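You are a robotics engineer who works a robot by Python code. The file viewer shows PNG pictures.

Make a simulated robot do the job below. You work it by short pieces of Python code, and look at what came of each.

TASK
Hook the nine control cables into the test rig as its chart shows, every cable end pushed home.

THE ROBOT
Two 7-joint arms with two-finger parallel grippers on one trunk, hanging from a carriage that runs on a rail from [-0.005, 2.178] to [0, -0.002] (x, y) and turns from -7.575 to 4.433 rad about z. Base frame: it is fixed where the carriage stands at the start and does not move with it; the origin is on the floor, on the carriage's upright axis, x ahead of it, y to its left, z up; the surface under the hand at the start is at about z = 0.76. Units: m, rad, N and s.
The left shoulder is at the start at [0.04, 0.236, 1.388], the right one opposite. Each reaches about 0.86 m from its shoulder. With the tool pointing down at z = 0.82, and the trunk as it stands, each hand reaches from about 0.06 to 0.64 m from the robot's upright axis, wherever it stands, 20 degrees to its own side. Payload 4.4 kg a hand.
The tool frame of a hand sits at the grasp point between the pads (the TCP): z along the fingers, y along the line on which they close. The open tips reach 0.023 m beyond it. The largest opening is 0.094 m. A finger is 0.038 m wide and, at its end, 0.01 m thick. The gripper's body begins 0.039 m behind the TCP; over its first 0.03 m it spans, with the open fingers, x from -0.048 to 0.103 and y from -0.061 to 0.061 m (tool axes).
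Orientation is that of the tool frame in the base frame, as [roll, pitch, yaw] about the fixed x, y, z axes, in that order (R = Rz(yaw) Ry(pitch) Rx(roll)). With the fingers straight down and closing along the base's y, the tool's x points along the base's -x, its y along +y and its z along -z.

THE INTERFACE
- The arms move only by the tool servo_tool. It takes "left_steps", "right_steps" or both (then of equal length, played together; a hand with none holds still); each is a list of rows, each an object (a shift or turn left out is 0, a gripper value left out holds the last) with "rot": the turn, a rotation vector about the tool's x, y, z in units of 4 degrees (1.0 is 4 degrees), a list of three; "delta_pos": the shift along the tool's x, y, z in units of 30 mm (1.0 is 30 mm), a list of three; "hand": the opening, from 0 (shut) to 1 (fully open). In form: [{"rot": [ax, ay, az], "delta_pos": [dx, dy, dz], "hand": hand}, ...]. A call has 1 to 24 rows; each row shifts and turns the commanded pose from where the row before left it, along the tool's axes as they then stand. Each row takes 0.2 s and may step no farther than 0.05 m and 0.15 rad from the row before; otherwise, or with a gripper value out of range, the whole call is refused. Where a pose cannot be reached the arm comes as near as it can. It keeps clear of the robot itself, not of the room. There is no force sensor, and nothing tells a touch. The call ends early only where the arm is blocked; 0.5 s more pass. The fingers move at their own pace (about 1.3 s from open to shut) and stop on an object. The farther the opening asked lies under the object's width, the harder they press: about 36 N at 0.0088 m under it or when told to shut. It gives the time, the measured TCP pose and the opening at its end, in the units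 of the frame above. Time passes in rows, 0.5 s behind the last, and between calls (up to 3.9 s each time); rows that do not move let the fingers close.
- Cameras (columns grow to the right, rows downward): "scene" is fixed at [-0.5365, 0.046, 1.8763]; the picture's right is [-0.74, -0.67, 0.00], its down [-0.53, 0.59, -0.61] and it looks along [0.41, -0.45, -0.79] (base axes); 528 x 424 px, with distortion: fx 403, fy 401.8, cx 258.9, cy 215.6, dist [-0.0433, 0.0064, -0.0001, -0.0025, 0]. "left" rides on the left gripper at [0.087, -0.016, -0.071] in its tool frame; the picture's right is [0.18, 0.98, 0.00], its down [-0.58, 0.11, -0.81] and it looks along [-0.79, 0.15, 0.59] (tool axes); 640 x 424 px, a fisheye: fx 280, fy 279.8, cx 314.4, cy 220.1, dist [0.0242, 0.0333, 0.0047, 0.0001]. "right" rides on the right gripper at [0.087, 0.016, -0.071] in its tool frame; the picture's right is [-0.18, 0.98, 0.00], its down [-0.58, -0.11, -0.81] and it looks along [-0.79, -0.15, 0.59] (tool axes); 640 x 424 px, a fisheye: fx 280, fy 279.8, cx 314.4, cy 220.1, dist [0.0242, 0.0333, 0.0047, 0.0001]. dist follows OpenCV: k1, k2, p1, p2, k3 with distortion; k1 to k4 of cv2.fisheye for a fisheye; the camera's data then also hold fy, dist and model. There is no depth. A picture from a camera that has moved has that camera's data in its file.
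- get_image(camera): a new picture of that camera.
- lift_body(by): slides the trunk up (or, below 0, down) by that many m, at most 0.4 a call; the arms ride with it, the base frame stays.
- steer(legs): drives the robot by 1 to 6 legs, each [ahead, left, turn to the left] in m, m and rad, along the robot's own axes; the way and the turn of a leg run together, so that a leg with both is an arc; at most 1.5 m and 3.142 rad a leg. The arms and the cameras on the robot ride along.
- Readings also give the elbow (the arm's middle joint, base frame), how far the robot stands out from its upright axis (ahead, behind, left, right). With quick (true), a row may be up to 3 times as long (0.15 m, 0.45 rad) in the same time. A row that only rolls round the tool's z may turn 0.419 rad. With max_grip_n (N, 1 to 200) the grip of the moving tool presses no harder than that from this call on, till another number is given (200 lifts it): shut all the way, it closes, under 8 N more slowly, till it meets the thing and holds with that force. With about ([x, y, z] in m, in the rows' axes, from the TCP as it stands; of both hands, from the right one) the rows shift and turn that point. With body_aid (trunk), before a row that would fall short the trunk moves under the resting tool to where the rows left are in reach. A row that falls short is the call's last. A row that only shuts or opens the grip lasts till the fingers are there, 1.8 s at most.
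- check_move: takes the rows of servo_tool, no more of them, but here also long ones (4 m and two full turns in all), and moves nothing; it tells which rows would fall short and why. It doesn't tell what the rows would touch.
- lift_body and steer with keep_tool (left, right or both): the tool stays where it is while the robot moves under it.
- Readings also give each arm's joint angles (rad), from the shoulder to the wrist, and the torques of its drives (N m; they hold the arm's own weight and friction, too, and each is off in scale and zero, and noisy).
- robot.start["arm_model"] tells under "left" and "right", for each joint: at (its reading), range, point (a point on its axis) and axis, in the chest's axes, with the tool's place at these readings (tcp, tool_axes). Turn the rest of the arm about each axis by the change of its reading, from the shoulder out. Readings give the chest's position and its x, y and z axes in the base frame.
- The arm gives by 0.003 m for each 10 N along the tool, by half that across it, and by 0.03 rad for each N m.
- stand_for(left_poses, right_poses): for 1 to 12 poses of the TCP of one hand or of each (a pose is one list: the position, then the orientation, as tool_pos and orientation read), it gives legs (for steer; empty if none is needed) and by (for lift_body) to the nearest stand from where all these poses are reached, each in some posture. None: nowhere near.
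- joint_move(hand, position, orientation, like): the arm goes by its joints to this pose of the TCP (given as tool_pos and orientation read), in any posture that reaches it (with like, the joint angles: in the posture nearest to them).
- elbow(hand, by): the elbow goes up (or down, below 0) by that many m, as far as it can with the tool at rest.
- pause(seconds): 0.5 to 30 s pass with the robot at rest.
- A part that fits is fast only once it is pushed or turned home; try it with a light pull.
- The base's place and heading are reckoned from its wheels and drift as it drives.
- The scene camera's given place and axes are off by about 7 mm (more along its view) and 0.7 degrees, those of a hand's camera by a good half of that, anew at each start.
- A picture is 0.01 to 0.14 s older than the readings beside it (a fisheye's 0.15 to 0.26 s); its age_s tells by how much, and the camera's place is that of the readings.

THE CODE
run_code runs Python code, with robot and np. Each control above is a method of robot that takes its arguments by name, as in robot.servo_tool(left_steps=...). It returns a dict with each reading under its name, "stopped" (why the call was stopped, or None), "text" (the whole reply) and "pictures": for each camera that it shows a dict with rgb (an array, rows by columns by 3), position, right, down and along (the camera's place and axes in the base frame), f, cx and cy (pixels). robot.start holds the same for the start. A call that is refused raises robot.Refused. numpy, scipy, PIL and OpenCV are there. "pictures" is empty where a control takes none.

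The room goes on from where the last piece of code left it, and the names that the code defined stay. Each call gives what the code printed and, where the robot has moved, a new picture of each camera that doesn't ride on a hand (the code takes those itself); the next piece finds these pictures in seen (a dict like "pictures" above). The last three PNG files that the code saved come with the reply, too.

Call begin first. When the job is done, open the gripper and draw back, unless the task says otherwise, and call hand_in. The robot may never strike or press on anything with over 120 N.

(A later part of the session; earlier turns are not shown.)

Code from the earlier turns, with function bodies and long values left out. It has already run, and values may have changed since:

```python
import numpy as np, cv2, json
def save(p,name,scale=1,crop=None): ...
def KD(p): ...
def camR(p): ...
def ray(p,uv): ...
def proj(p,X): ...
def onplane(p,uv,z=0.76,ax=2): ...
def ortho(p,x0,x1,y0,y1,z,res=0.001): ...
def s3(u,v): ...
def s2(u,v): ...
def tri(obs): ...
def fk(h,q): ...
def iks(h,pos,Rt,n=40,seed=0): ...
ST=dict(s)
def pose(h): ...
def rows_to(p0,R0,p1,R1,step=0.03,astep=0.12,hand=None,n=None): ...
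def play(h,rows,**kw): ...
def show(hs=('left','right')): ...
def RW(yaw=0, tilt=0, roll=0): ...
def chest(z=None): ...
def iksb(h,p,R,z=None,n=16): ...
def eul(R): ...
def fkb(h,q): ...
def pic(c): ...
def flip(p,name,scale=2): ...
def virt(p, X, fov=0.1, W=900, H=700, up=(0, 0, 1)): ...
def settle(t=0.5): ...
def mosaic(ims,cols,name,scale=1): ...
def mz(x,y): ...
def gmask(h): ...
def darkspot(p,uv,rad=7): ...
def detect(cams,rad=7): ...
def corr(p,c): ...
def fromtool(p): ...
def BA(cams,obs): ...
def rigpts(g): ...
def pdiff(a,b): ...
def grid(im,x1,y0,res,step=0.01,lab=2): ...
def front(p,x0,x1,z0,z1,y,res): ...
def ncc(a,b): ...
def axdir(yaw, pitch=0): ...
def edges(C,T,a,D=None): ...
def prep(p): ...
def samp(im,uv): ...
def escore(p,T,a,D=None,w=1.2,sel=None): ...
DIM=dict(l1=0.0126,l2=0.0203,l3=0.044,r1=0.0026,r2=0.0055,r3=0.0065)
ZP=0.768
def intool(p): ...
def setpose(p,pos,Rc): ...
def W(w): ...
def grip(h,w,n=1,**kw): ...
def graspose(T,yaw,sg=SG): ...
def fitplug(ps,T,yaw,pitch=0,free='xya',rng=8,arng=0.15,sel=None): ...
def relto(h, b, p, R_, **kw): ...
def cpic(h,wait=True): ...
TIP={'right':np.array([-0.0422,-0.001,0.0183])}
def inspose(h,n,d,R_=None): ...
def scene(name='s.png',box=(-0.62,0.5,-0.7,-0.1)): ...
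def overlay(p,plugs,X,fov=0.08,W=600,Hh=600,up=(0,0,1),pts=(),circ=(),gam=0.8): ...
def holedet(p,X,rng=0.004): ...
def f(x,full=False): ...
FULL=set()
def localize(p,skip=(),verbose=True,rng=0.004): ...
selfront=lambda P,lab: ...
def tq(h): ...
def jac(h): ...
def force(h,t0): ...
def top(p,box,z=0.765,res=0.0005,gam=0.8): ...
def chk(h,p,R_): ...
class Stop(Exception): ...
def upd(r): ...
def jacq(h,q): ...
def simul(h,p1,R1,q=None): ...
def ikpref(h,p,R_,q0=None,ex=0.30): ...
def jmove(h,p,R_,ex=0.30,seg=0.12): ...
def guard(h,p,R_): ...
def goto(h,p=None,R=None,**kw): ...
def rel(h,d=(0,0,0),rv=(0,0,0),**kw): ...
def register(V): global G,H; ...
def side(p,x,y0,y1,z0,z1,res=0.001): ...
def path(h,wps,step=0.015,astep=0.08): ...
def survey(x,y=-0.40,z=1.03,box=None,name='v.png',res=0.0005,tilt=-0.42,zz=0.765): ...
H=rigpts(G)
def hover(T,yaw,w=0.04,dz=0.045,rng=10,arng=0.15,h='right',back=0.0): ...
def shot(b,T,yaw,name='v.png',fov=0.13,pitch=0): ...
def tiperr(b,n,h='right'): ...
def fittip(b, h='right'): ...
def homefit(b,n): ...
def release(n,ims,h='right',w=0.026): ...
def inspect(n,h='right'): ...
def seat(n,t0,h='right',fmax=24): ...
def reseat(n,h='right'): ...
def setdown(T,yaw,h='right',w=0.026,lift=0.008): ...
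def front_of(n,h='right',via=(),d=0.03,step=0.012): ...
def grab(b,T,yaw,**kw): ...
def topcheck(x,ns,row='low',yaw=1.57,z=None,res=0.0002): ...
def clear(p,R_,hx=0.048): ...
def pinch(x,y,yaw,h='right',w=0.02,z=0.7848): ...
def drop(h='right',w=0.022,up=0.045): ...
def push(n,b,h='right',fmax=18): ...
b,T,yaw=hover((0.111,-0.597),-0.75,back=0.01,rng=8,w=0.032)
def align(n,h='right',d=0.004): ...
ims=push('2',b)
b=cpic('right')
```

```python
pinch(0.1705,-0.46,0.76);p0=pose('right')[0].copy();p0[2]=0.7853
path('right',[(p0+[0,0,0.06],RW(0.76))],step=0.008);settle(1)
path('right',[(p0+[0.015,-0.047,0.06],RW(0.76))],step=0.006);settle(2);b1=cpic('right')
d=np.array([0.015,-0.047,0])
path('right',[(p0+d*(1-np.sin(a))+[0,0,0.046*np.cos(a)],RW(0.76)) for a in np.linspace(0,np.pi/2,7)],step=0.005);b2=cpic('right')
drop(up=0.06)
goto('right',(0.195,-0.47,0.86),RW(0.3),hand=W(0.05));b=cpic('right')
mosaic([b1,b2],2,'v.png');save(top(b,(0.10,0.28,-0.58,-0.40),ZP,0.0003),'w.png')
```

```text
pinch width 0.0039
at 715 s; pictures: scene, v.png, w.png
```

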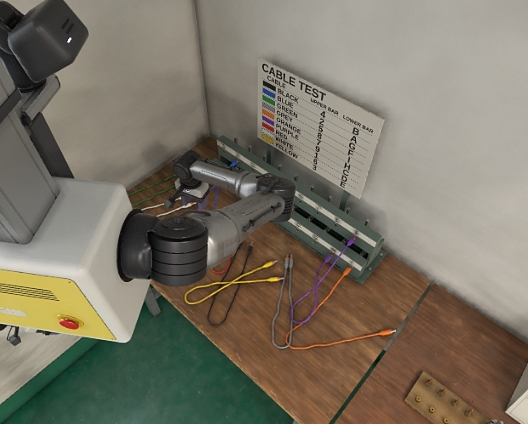

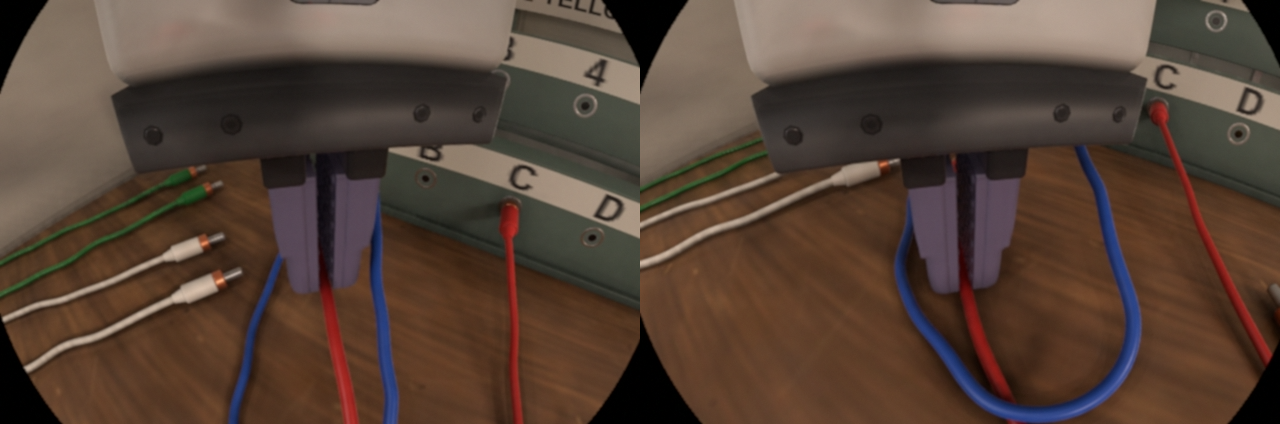

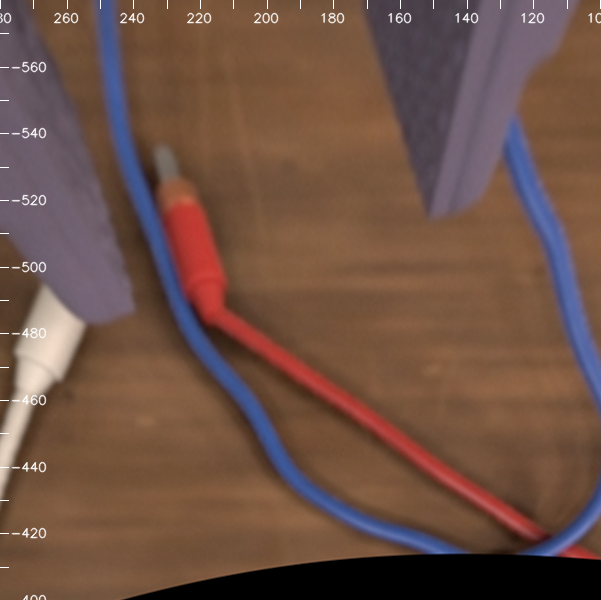

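```python
b,T,yaw=hover((0.2315,-0.535),0.33,back=0.0,rng=4,w=0.03);shot(b,T,yaw,'w.png')
R_=RW(yaw,0,-0.15);tip=np.array([-0.038,0,0.019]);p=T-R_@tip
relto('right',b,p+[0,0,0.02],R_,hand=W(0.018));b=cpic('right');T,yaw,_,sc=fitplug(b,T,yaw,rng=2,arng=0);print(T,yaw,sc)
R_=RW(yaw,0,-0.15);p=T-R_@tip;relto('right',b,p+[0,0,0.008],R_,step=0.004);b1=cpic('right');t0=tq('right')
relto('right',b1,p,R_,step=0.003);b2=cpic('right');print(b2['tp'],p,force('right',t0))
mosaic([overlay(intool(q),[],(-0.02,0,0.018),0.07,500,500,(0,0,-1)) for q in (b,b1,b2)],3,'v.png')
```

```text
plug [ 0.2311 -0.5335  0.768 ] 0.311 score 4.02
[ 0.2316 -0.5337  0.768 ] 0.3089081216944583 3.5233940667666626
[ 0.2171 -0.4984  0.788 ] [ 0.2173 -0.4984  0.7868] [ 1.3644  0.6166 -6.8434]
at 723 s; pictures: scene, w.png, v.png
```

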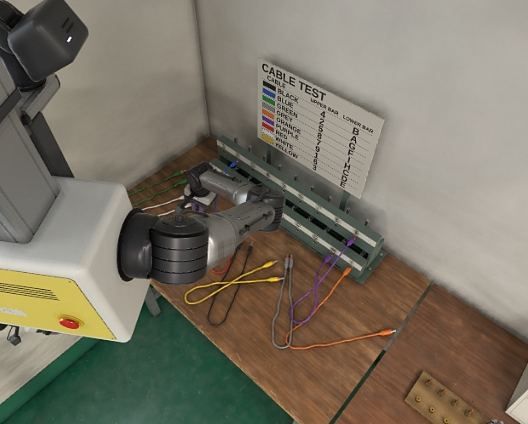

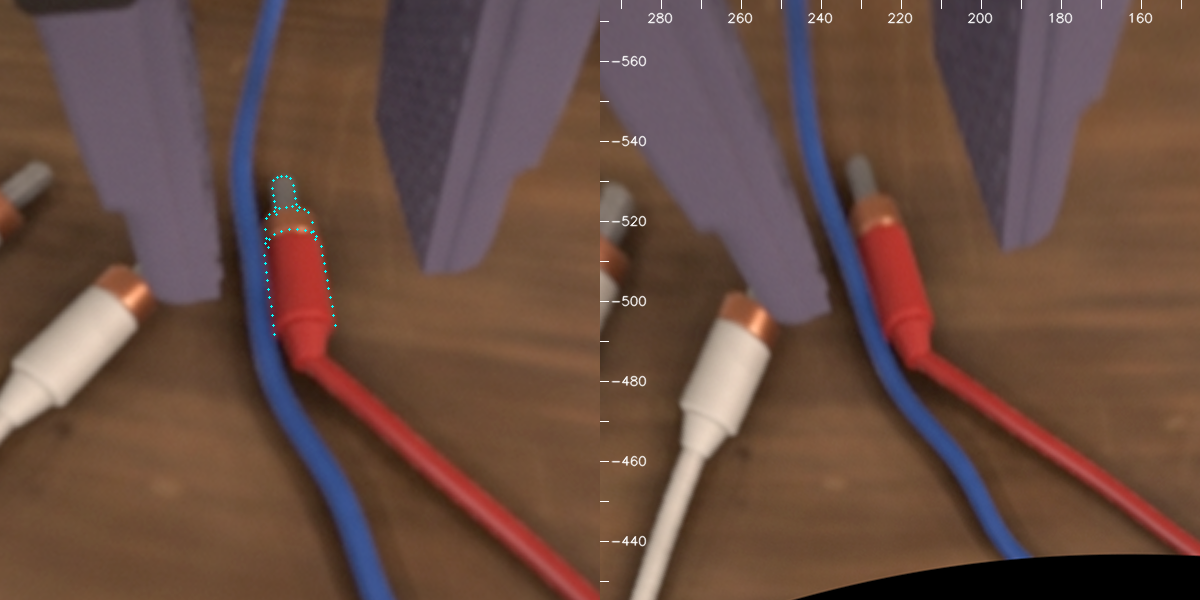

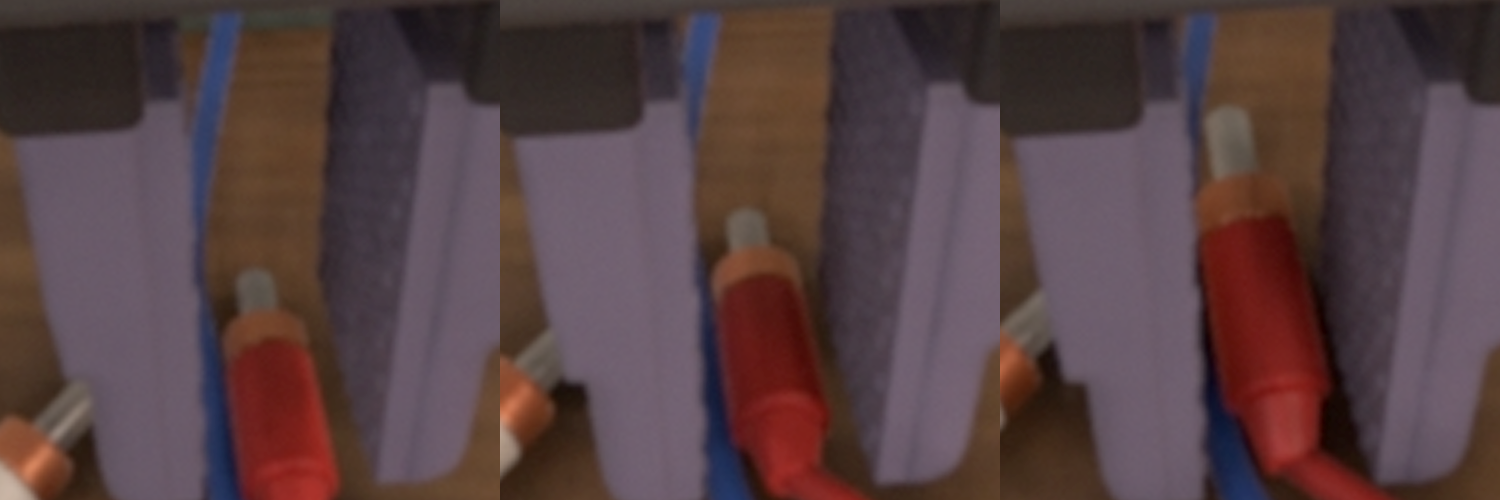

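```python
print(fitplug(b2,T+[0,0,0.005],yaw,0.15,free='xyzap',rng=0))
rel('right',(0,0,0.009),step=0.004);b=cpic('right');T,yaw,_,sc=fitplug(b,T,yaw,rng=2,arng=0);print(T,yaw,sc)
R_=RW(yaw,0,-0.15);tip=np.array([-0.031,0.001,0.019]);p=T-R_@tip;relto('right',b,p+[0,0,0.008],R_,step=0.004);b1=cpic('right');t0=tq('right')
relto('right',b1,p,R_,step=0.003);b2=cpic('right');print(b2['tp'],p,force('right',t0))
T2,y2,p2,sc=fitplug(b2,T,yaw,0,free='xyap',rng=0);print(T2,y2,p2,sc)
mosaic([overlay(intool(q),[],(-0.02,0,0.018),0.07,500,500,(0,0,-1)) for q in (b,b1,b2)],3,'v.png')
```

```text
(array([ 0.23  , -0.5301,  0.7833]), np.float64(0.3073835129277181), np.float64(0.3899788251504872), np.float64(3.239109376409094))
[ 0.2293 -0.5356  0.768 ] 0.2567953938719563 3.0528940291841176
[ 0.2185 -0.5066  0.7864] [ 0.2178 -0.5066  0.7866] [-1.6925  1.3409  0.1211]
[ 0.2301 -0.5353  0.768 ] 0.2701703406770518 0.004093109100238185 3.2926457712847217
at 730 s; pictures: scene, v.png
```

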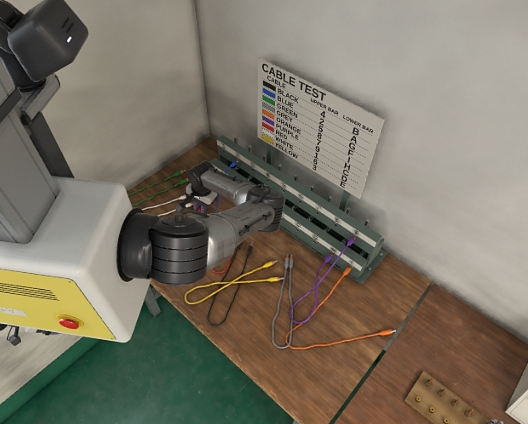

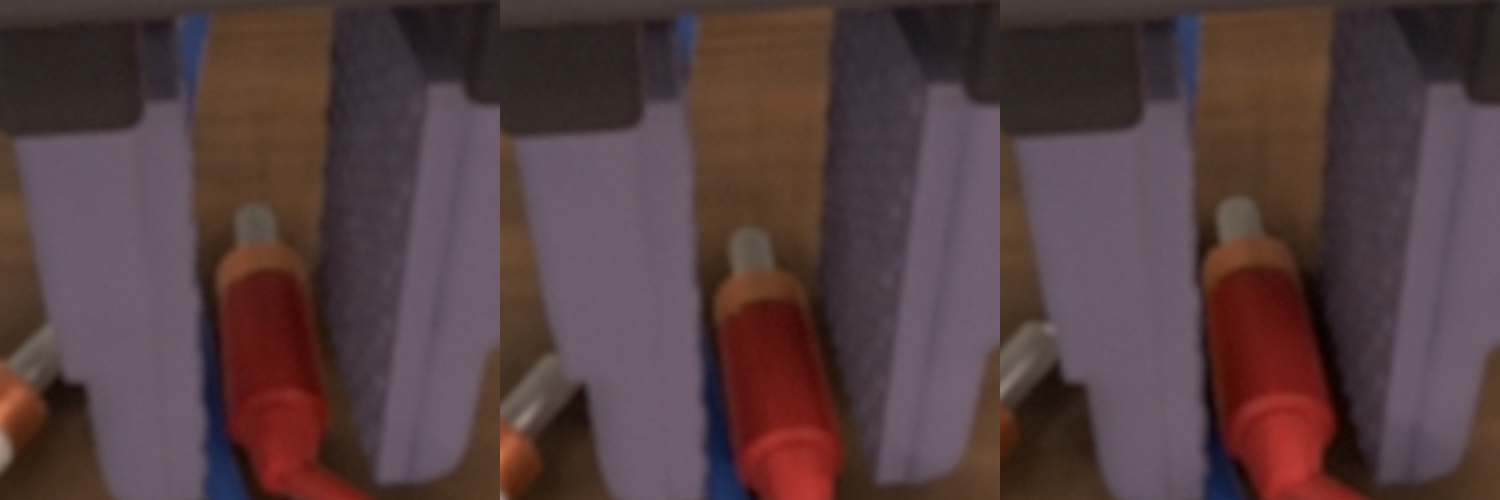

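```python
tt=b2['tR'].T@(T2-b2['tp']);print(tt);grip('right',0,2);print(ST['right_grip_width']);TIP['right']=np.array([tt[0],0,tt[2]+0.0005])
b1=cpic('right');print(fittip(b1));rel('right',(0,0,0.03),step=0.008);b2=cpic('right');print(fittip(b2))
front_of('1',via=[((0.235,-0.52,0.87),RW(0.2)),((0.272,-0.58,0.905),RW(0))]);b3=cpic('right');show(['right'])
mosaic([overlay(intool(b1),[(TIP['right'],np.array([-1.,0,0]))],(-0.02,0,0.018),0.07,640,424,(0,0,-1)),b2,b3],3,'v.png')
```

```text
[-0.0307  0.0012  0.019 ]
0.0119
(np.float64(-0.0009999999999999987), np.float64(2.7176306908349646))
(np.float64(-0.0009999999999999987), np.float64(2.6703462597939622))
right [ 0.275  -0.6192  0.9065] [ 3.138 -0.002  1.576] w 0.0119 q [ 1.183  0.188 -1.384  0.778  1.229 -1.375  1.178] elb [-0.0088 -0.4731  1.1425]
t 737.1 base [-0.0014, 0.0044, -0.976] chest [-0.0008, 0.0017, 1.2779] out [0.722, 0.31, 0.403, 0.351]
at 737 s; pictures: scene, v.png
```

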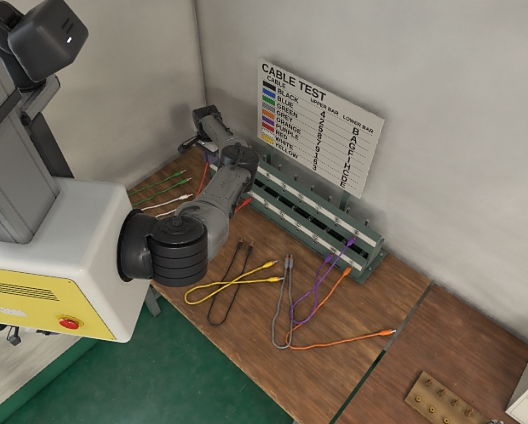

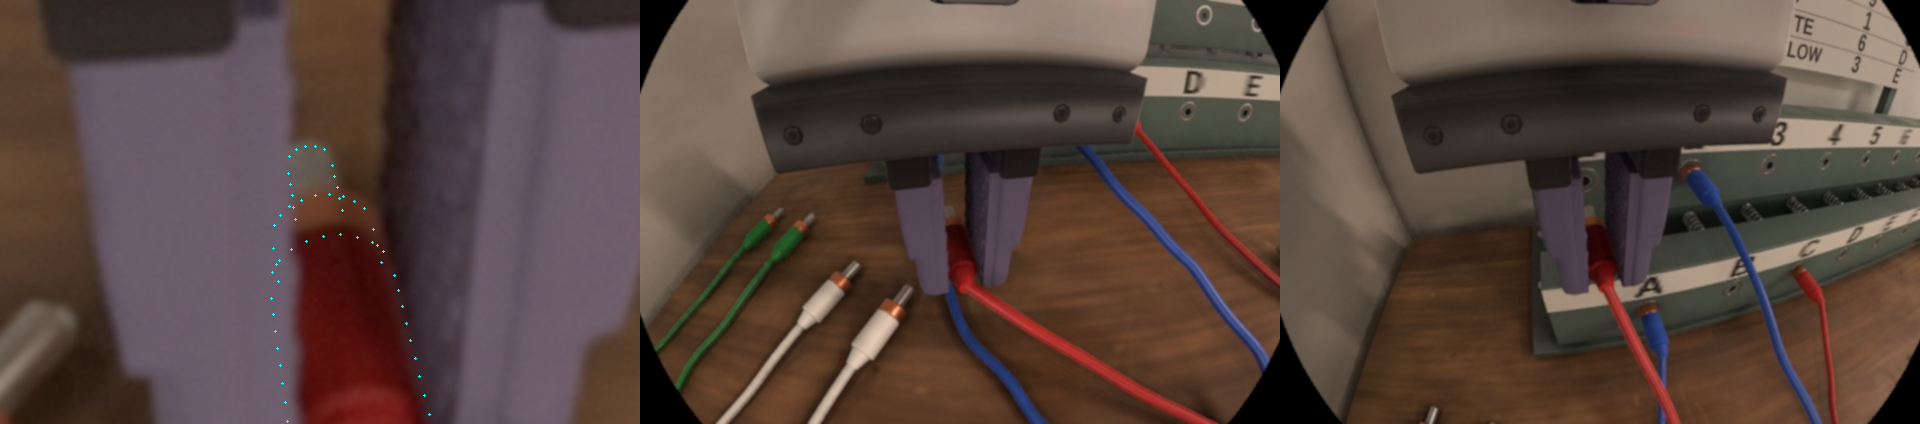

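```python
upd(robot.steer(legs=[[0,0,0.25]],keep_tool='right'));show(['right'])
b=align('1');t0=tq('right')
def look(n,t0,h='right'):
    b=localize(cpic(h),skip=n,verbose=False,rng=0.007);e=tiperr(b,n,h);F=force(h,t0);print('  tip',(e*1000).round(1),'F',F.round(1));return b,e,F
e=tiperr(b,'1');rel('right',(0,-(e[1]+0.007),0.0003),step=0.0015);b1,e,F=look('1',t0)
for i in range(4):
    if e[1]<-0.0102 or -F[1]>14: break
    rel('right',(0,-0.0025,0.0004),step=0.001);b2,e,F=look('1',t0)
mosaic([overlay(q,[],H['1'],0.045,400,400) for q in (b,b1,b2)],3,'v.png')
```

```text
right [ 0.2706 -0.6233  0.9064] [3.142 0.    1.569] w 0.0119 q [ 1.098  0.614 -1.328  1.178  1.232 -1.389  1.391] elb [-0.0357 -0.5373  1.1392]
t 739.8 base [-0.0046, 0.0014, -0.73] chest [-0.0002, 0.0017, 1.2775] out [0.672, 0.31, 0.403, 0.502]
right holes B34 res 0.11 shift mm [-0.2 -0.1 -0.2]
slip z -0.001 2.89
right holes B345 res 0.23 shift mm [ 0.1 -0.3  0.2]
err mm [ 0.1  2.6 -0.4]
  tip [-0.2 -6.6  0.4] F [ 2.8 -3.6 -3.7]
  tip [ 0.  -7.3  0.4] F [ 3.4 -5.7 -4.8]
  tip [-0.2 -8.5  0.3] F [ 2.5 -8.7 -5. ]
  tip [-0.1 -9.1  0.3] F [  3.5 -10.3  -4.1]
  tip [  0.  -11.3   0.3] F [  3.3 -10.1  -2.1]
at 751 s; pictures: scene, v.png
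```

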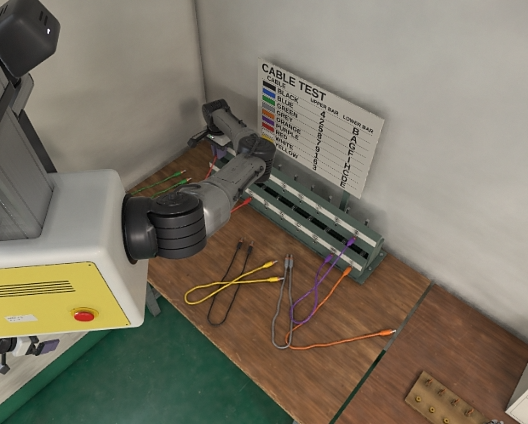

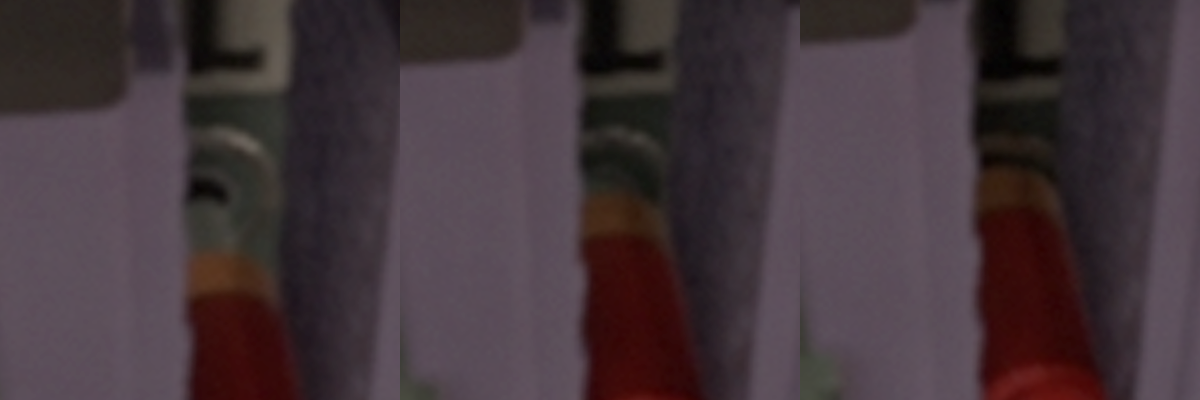

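```python
rel('right',(0,0.004,-0.001),step=0.002);b,e,F=look('1',t0);grip('right',0.021,2);settle();rel('right',(0,0.011,-0.0005),step=0.003)
b=localize(cpic('right'),skip='1',rng=0.007);print(homefit(b,'1'))
dep=homefit(b,'1')[0]/1000;tt=b['tR'].T@(H['1']-[0,dep+0.0012,0]-b['tp']);print(tt)
save(overlay(b,[(H['1']-[0,dep,0],axdir(0))],H['1']+[0,0.015,0],0.06,500,500),'v.png')
```

```text
tip [  0.  -11.4   0.5] F [ 1.4 -4.2 -2.1]
right holes B345 res 0.2 shift mm [-0.5  0.1  0.3]
(np.float64(18.0), np.float64(2.87))
[-0.0506 -0.0004  0.0203]
at 756 s; pictures: scene, v.png
```

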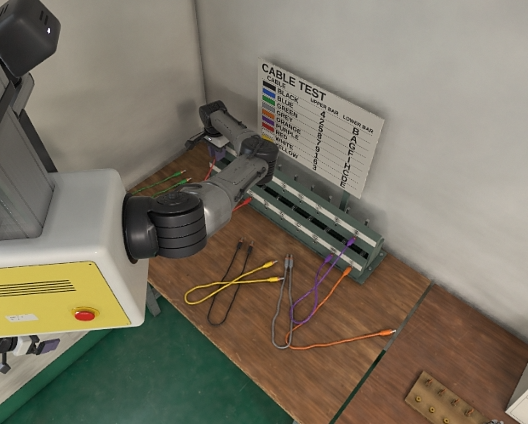

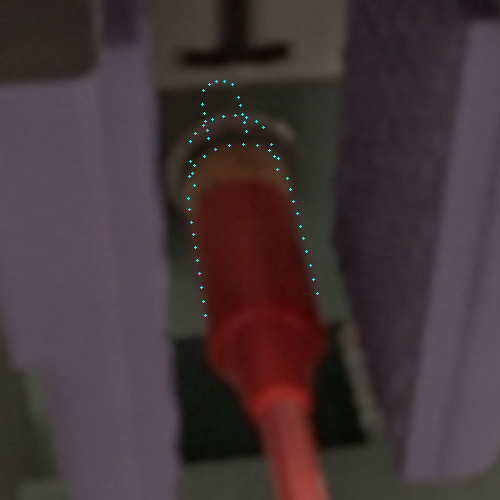

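```python
rel('right',(0,0,-0.0025));b=localize(cpic('right'),skip='1',verbose=False);TIP['right']=b['tR'].T@(H['1']-[0,0.0113,0]-b['tp']);print(TIP['right']);t0=tq('right')
grip('right',0,2);print(ST['right_grip_width']);b,e,F=look('1',t0);tot=0;up=0
for i in range(8):
    e0=e;d=0.003 if i<2 else 0.002;rel('right',(0,-d,d*0.25),step=0.001);tot+=d;up+=d*0.25;b,e,F=look('1',t0)
    if -F[1]>20 and e0[1]-e[1]<0.0006: break
rel('right',(0,tot-0.004,-up*0.7),step=0.002);look('1',t0);release('1',[])
ims=topcheck(0.22,'12',row='up',z=1.12);ims+=topcheck(0.12,'AC',z=1.12);mosaic(ims,4,'w.png')
b=survey(0.08,y=-0.40,z=1.04,box=(-0.2,0.36,-0.66,-0.2))
```

```text
[-0.0418  0.0003  0.0172]
0.0112
  tip [ -0.  -11.1   0. ] F [ 0.5 -0.3  0.3]
  tip [  0.1 -11.1   0.2] F [ 1.6 -5.7 -0.7]
  tip [  0.2 -13.2   0.2] F [  2.2 -10.1  -1.3]
  tip [  0.2 -13.1   0.2] F [  2.9 -10.3  -1.7]
  tip [  0.3 -13.3   0. ] F [  3.6 -15.5  -1.4]
  tip [  0.3 -13.3   0. ] F [  4.  -17.9  -2.6]
  tip [  0.4 -13.2   0.1] F [  4.3 -21.6  -2.8]
  tip [  0.4 -13.3   0.1] F [ 0.1 -2.7  3.4]
1 depth by picture (np.float64(14.4), np.float64(3.25))
no holes
no holes
at 783 s; pictures: scene, i.png, w.png, v.png
```

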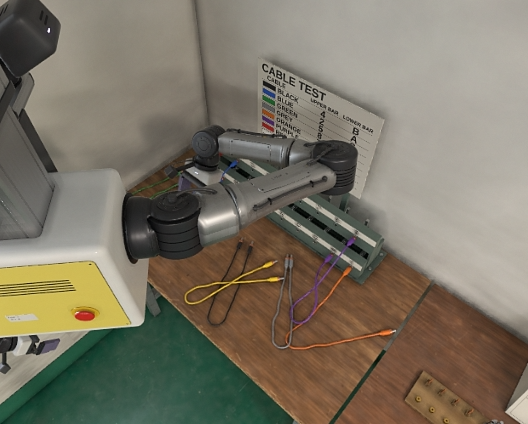

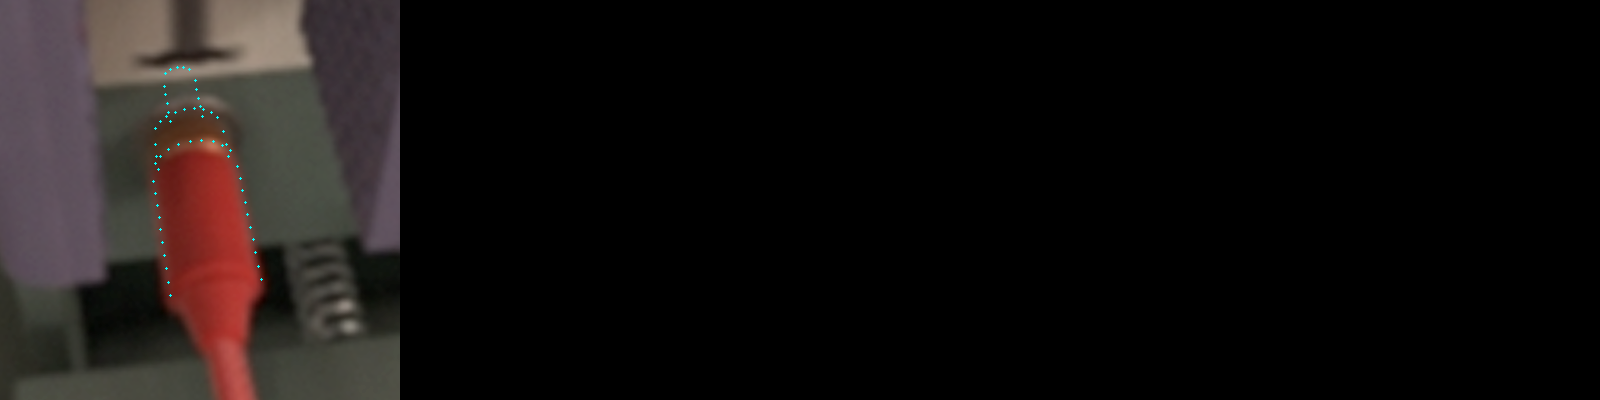

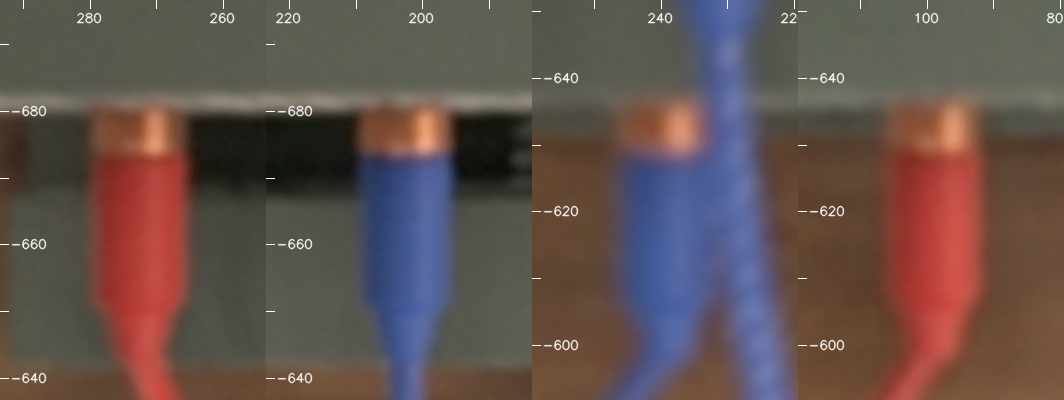

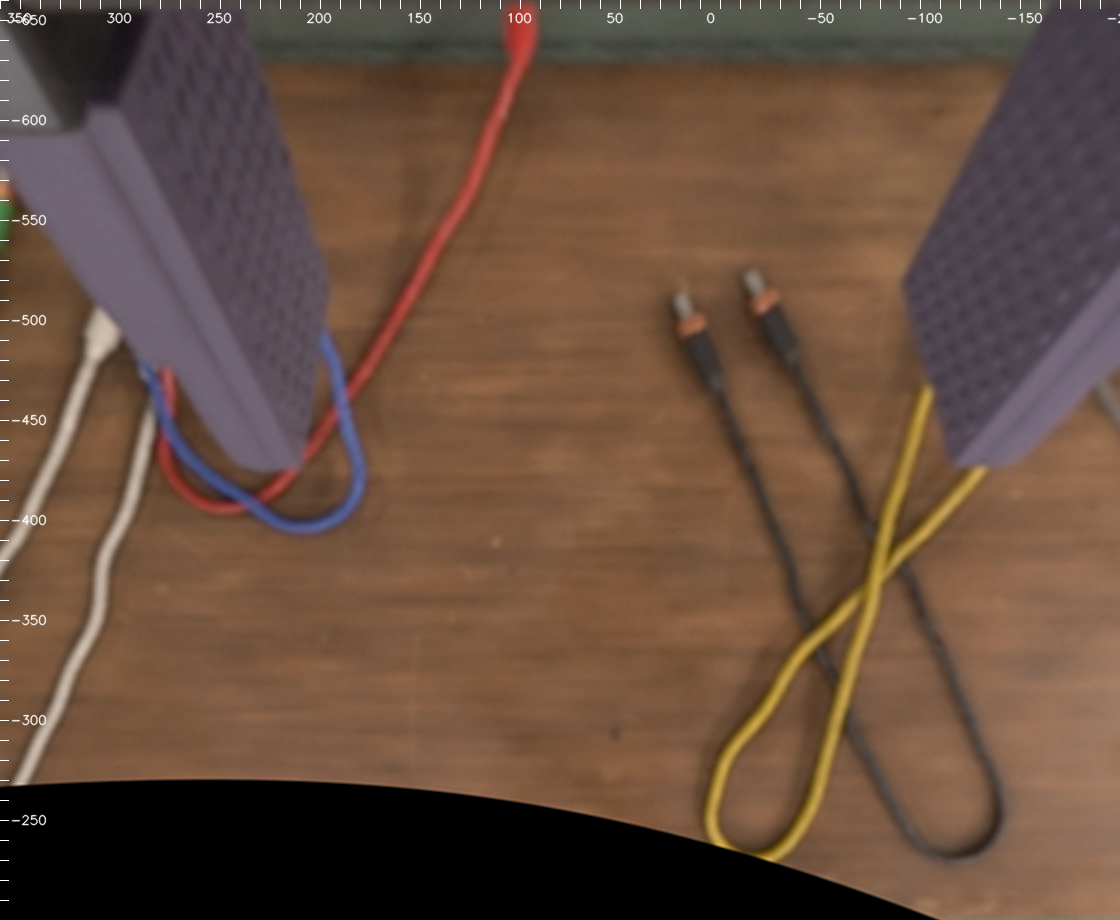

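```python
b,T,yaw=hover((0.018,-0.513),0.33,back=0.01,rng=8);shot(b,T,yaw,'w.png')
```

```text
plug [ 0.0213 -0.5104  0.768 ] 0.398 score 3.08
at 788 s; pictures: scene, w.png
```

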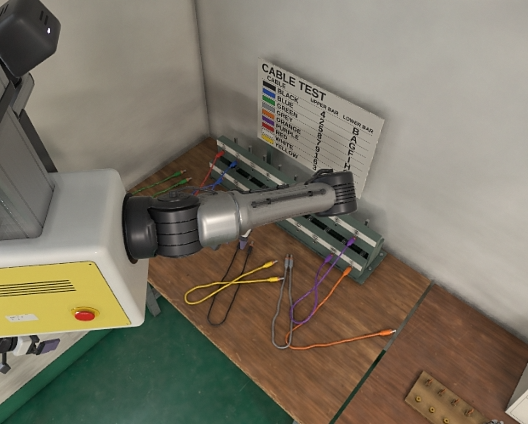

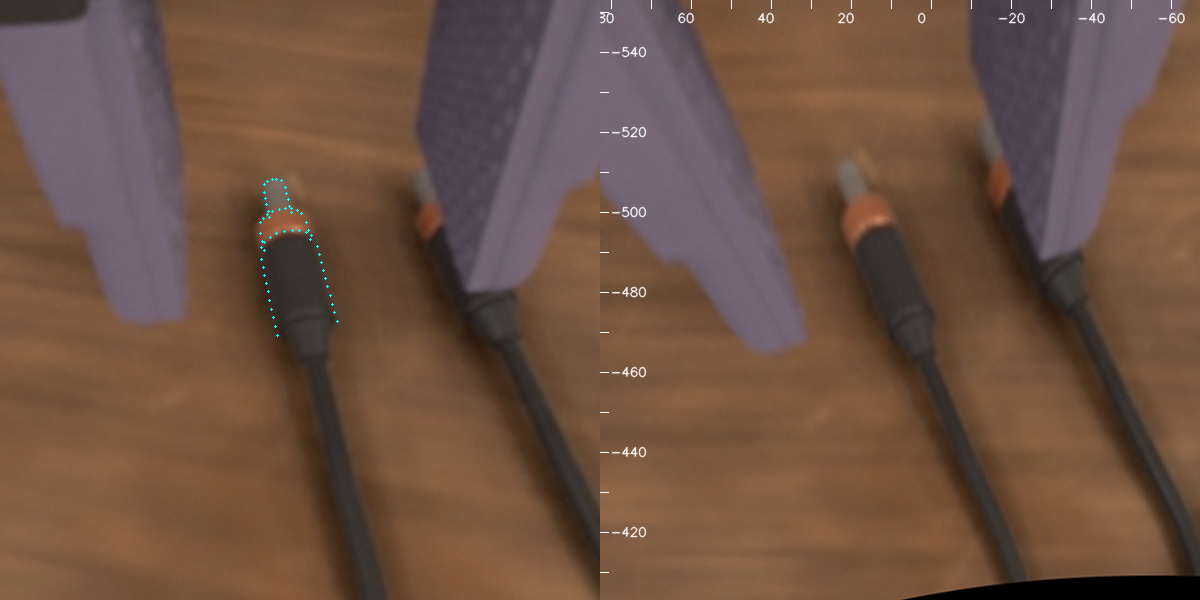

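```python
r3=DIM['r3'];DIM['r3']=0.0058;T[2]=0.7677
T,yaw,_,sc=fitplug(b,T,yaw,rng=0);print(T,yaw,sc)
try: grab(b,T,yaw,sg=0.045,w=0.026)
except Stop as e_:
    print(e_)
    if not 0.008<ST['right_grip_width']<0.0135: raise
TIP['right'][1]=0
rel('right',(0,0,0.03),step=0.01)
path('right',[((0.06,-0.52,0.835),RW(0.2)),((0.13,-0.53,0.838),RW(0))],step=0.01);b1=cpic('right')
path('right',[((0.169,-0.545,0.835),RW(0)),inspose('right','B',0.03)],step=0.008);b2=cpic('right');sc_=pic('scene')
mosaic([b1,b2],2,'v.png',1.4)
```

```text
[ 0.0215 -0.5109  0.7677] 0.4021556375266485 3.103371523825575
mid [ 0.0216 -0.512   0.7677] 0.405 2.69
in tool [-0.0448 -0.001   0.0172] yaw err 0.023 z 0.785 F [-0.7  0.3  1.2]
width 0.0115
at 802 s; pictures: scene, g.png, v.png
```

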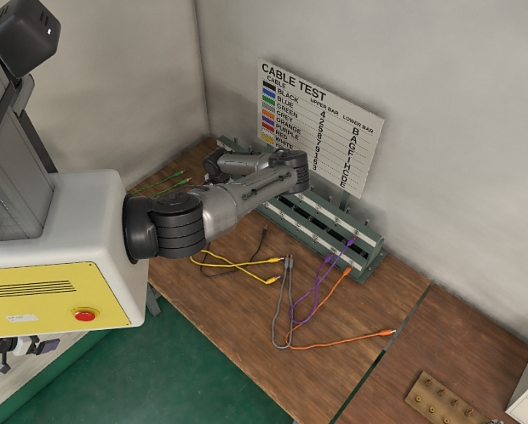

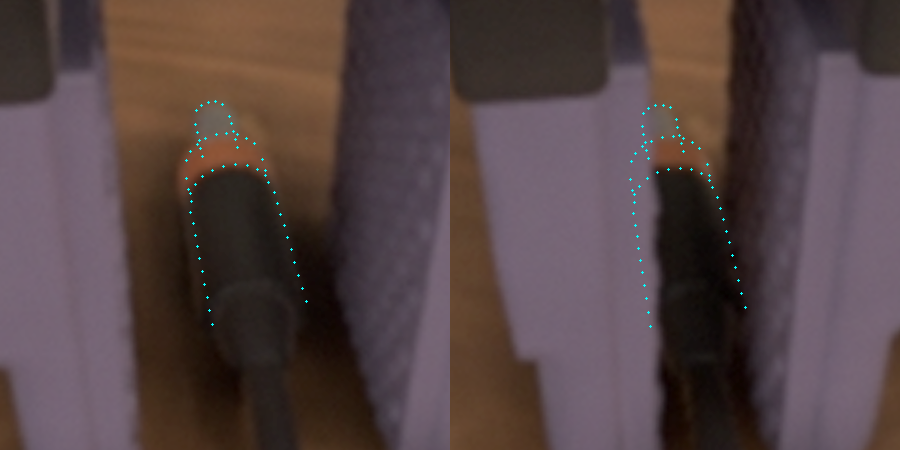

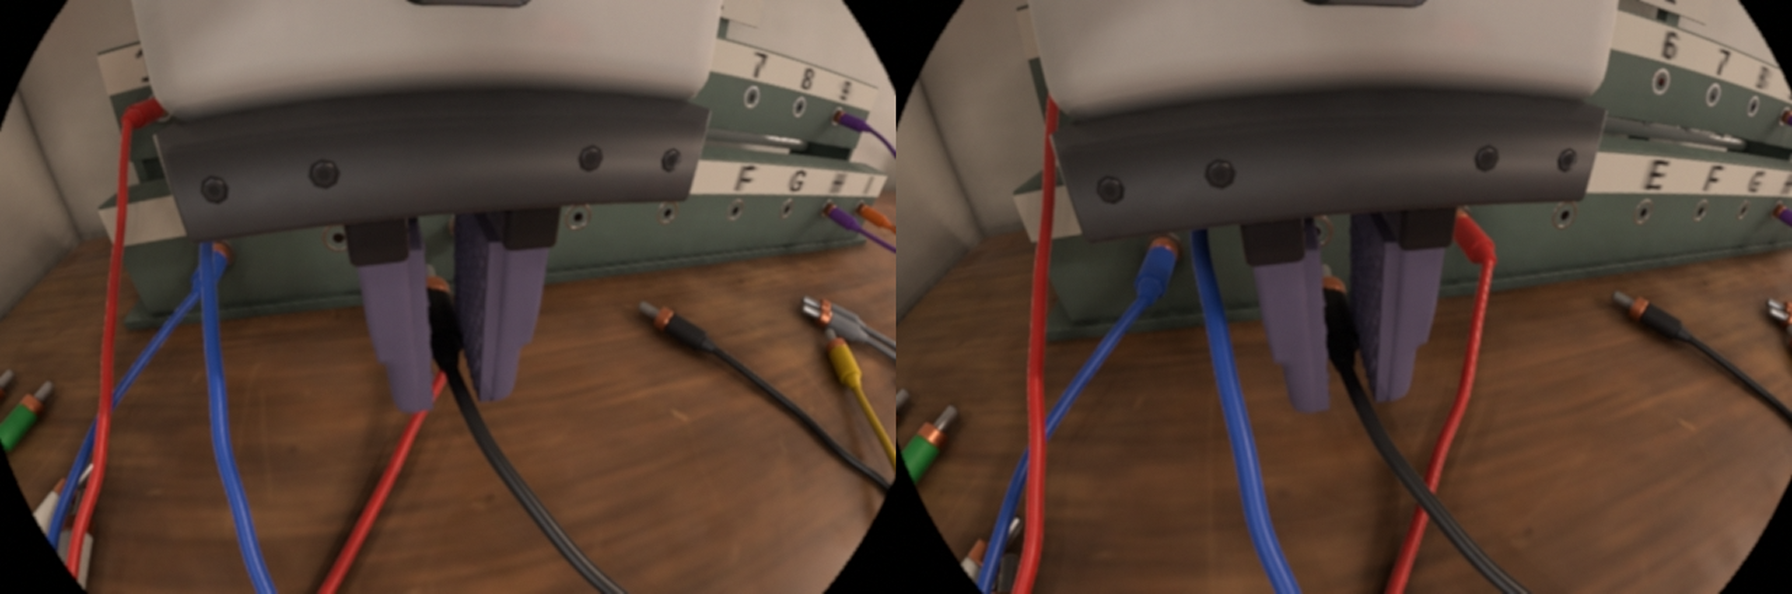

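```python
b=align('B');ims=push('B',b)
grip('right',0.026,2);settle();rel('right',(0,0.03,0.0),step=0.008);rel('right',(0,0.005,0.035),step=0.008);FULL.add('B');b=localize(cpic('right'),verbose=False,rng=0.007)
ims.append(overlay(b,[(H['B']-[0,0.0145,0],axdir(0))],H['B']+[0,0.012,0],0.06,400,400));mosaic(ims,4,'i.png');rel('right',(-0.01,0.02,0.06),step=0.02)
b=survey(0.0,y=-0.38,z=1.05,box=(-0.28,0.28,-0.66,-0.2))
```

```text
right holes DE6 res 0.05 shift mm [ 0.3  0.5 -0.3]
slip z 0.0002 3.14
right holes DE56 res 0.31 shift mm [-0.3  0.1  0.5]
err mm [-0.3  4.6  0.1]
  tip [ 0.4 -3.7  0.7] F [-0.7 -4.7 -0.2]
  tip [ 0.3 -7.3  0.5] F [ 2.4 -6.3 -3.8]
  tip [  0.2 -13.4   0.3] F [  2.6 -12.2  -3.6]
  tip [  0.2 -13.5   0.1] F [  2.7 -15.7  -3.4]
  tip [  0.1 -13.5   0.1] F [  4.1 -18.9  -3.1]
slip [0.0002 2.6605]
  tip [  0.3 -13.5   0.2] F [ 1.9 -4.1  0. ]
at 824 s; pictures: scene, i.png, v.png
```

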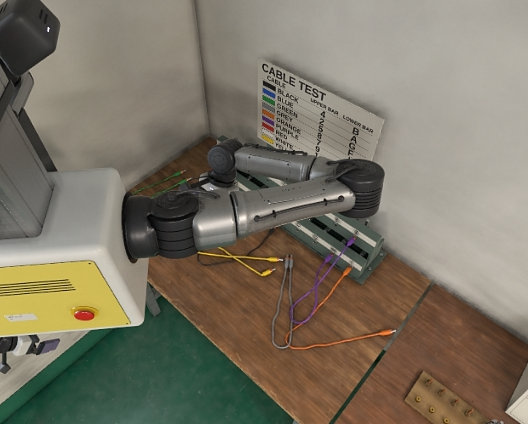

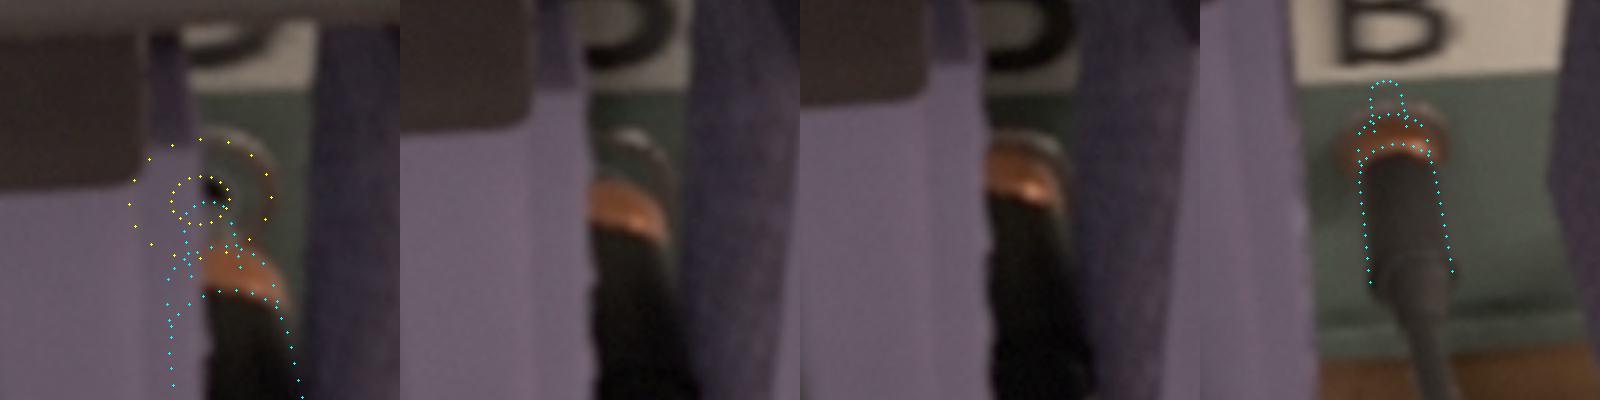

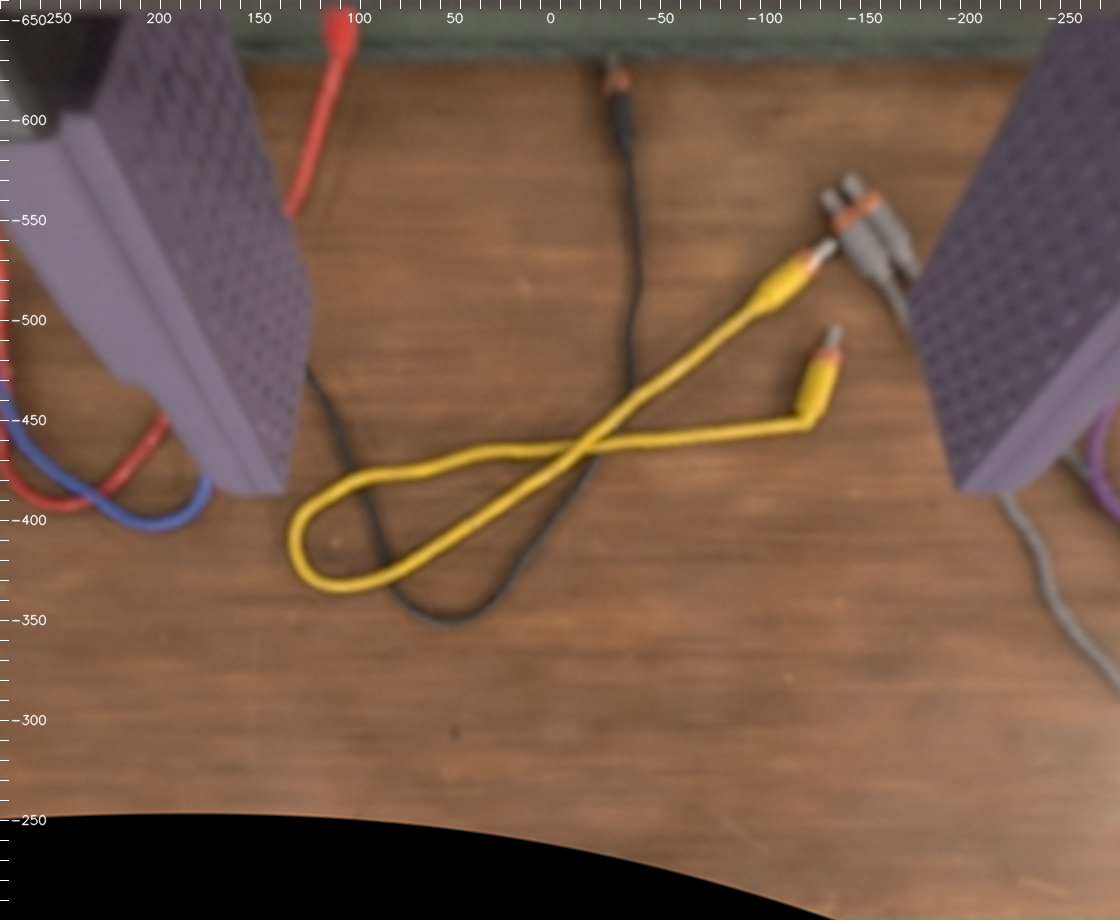

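```python
goto('right',(-0.03,-0.54,0.92),RW(0.1),hand=W(0.04))
b,T,yaw=hover((-0.025,-0.627,0.7677),0.12,back=0.035,rng=8);shot(b,T,yaw,'w.png')
```

```text
plug [-0.0259 -0.6304  0.7677] 0.178 score 2.58
at 828 s; pictures: scene, w.png
```

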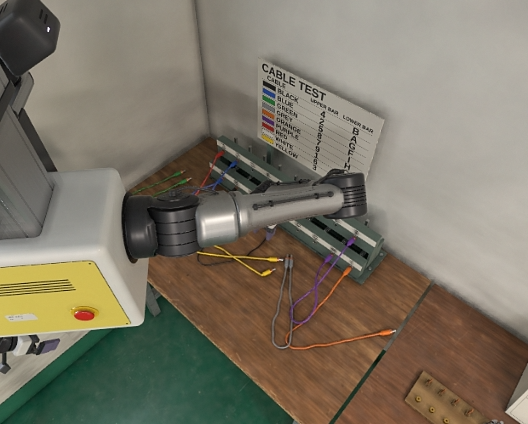

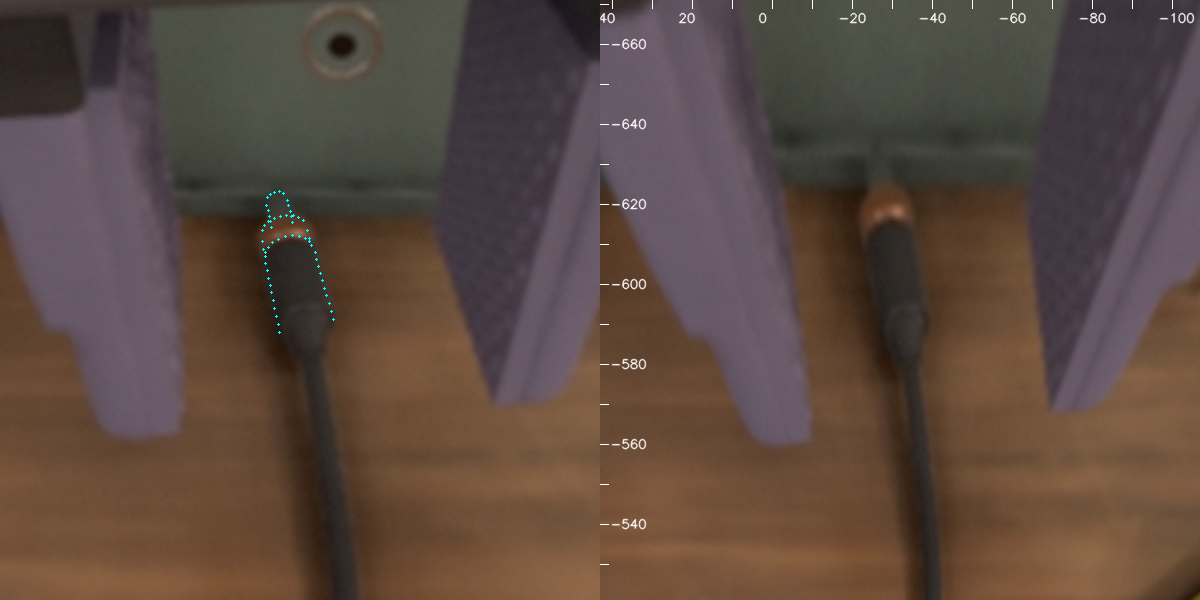

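```python
grab(b,T,yaw,sg=0.049,w=0.028)
rel('right',(0,0.012,0.004),step=0.006);rel('right',(0,0.01,0.04),step=0.01);print(fittip(cpic('right')))
front_of('4',via=[((0.02,-0.56,0.89),RW(0)),((0.064,-0.575,0.905),RW(0))]);b=align('4')
ims=push('4',b);release('4',ims);DIM['r3']=r3
b=survey(-0.03,y=-0.38,z=1.05,box=(-0.30,0.26,-0.66,-0.2))
```

```text
mid [-0.0265 -0.6303  0.7677] 0.179 2.56
in tool [-0.0508 -0.0001  0.0168] yaw err 0.006 z 0.7843 F [ 0.4 -0.2  0.4]
width 0.0113
(np.float64(1.734723475976807e-18), np.float64(2.9285867809890274))
right holes DEFG367 res 0.79 shift mm [-0.4 -0.3 -0. ]
slip z -0.0002 2.8
right holes DEF3567 res 0.28 shift mm [ 0.3  0.1 -0. ]
err mm [0.7 3.1 0.4]
  tip [ 0.2 -4.4 -0.6] F [ 3.7 -3.9 -2.2]
  tip [ -0.  -13.4  -1.2] F [  2.1 -10.6  -1.3]
  tip [ -0.  -14.3  -1.2] F [  2.  -13.5  -1.3]
  tip [ -0.  -14.3  -1.2] F [  3.4 -16.8  -1. ]
  tip [ -0.  -14.3  -1.3] F [  3.4 -21.7  -0.7]
slip [0.0002 2.5386]
  tip [ -0.2 -14.3  -0.6] F [1.7 1.  2.6]
4 depth by picture (np.float64(13.0), np.float64(4.0))
at 865 s; pictures: scene, g.png, i.png, v.png
```

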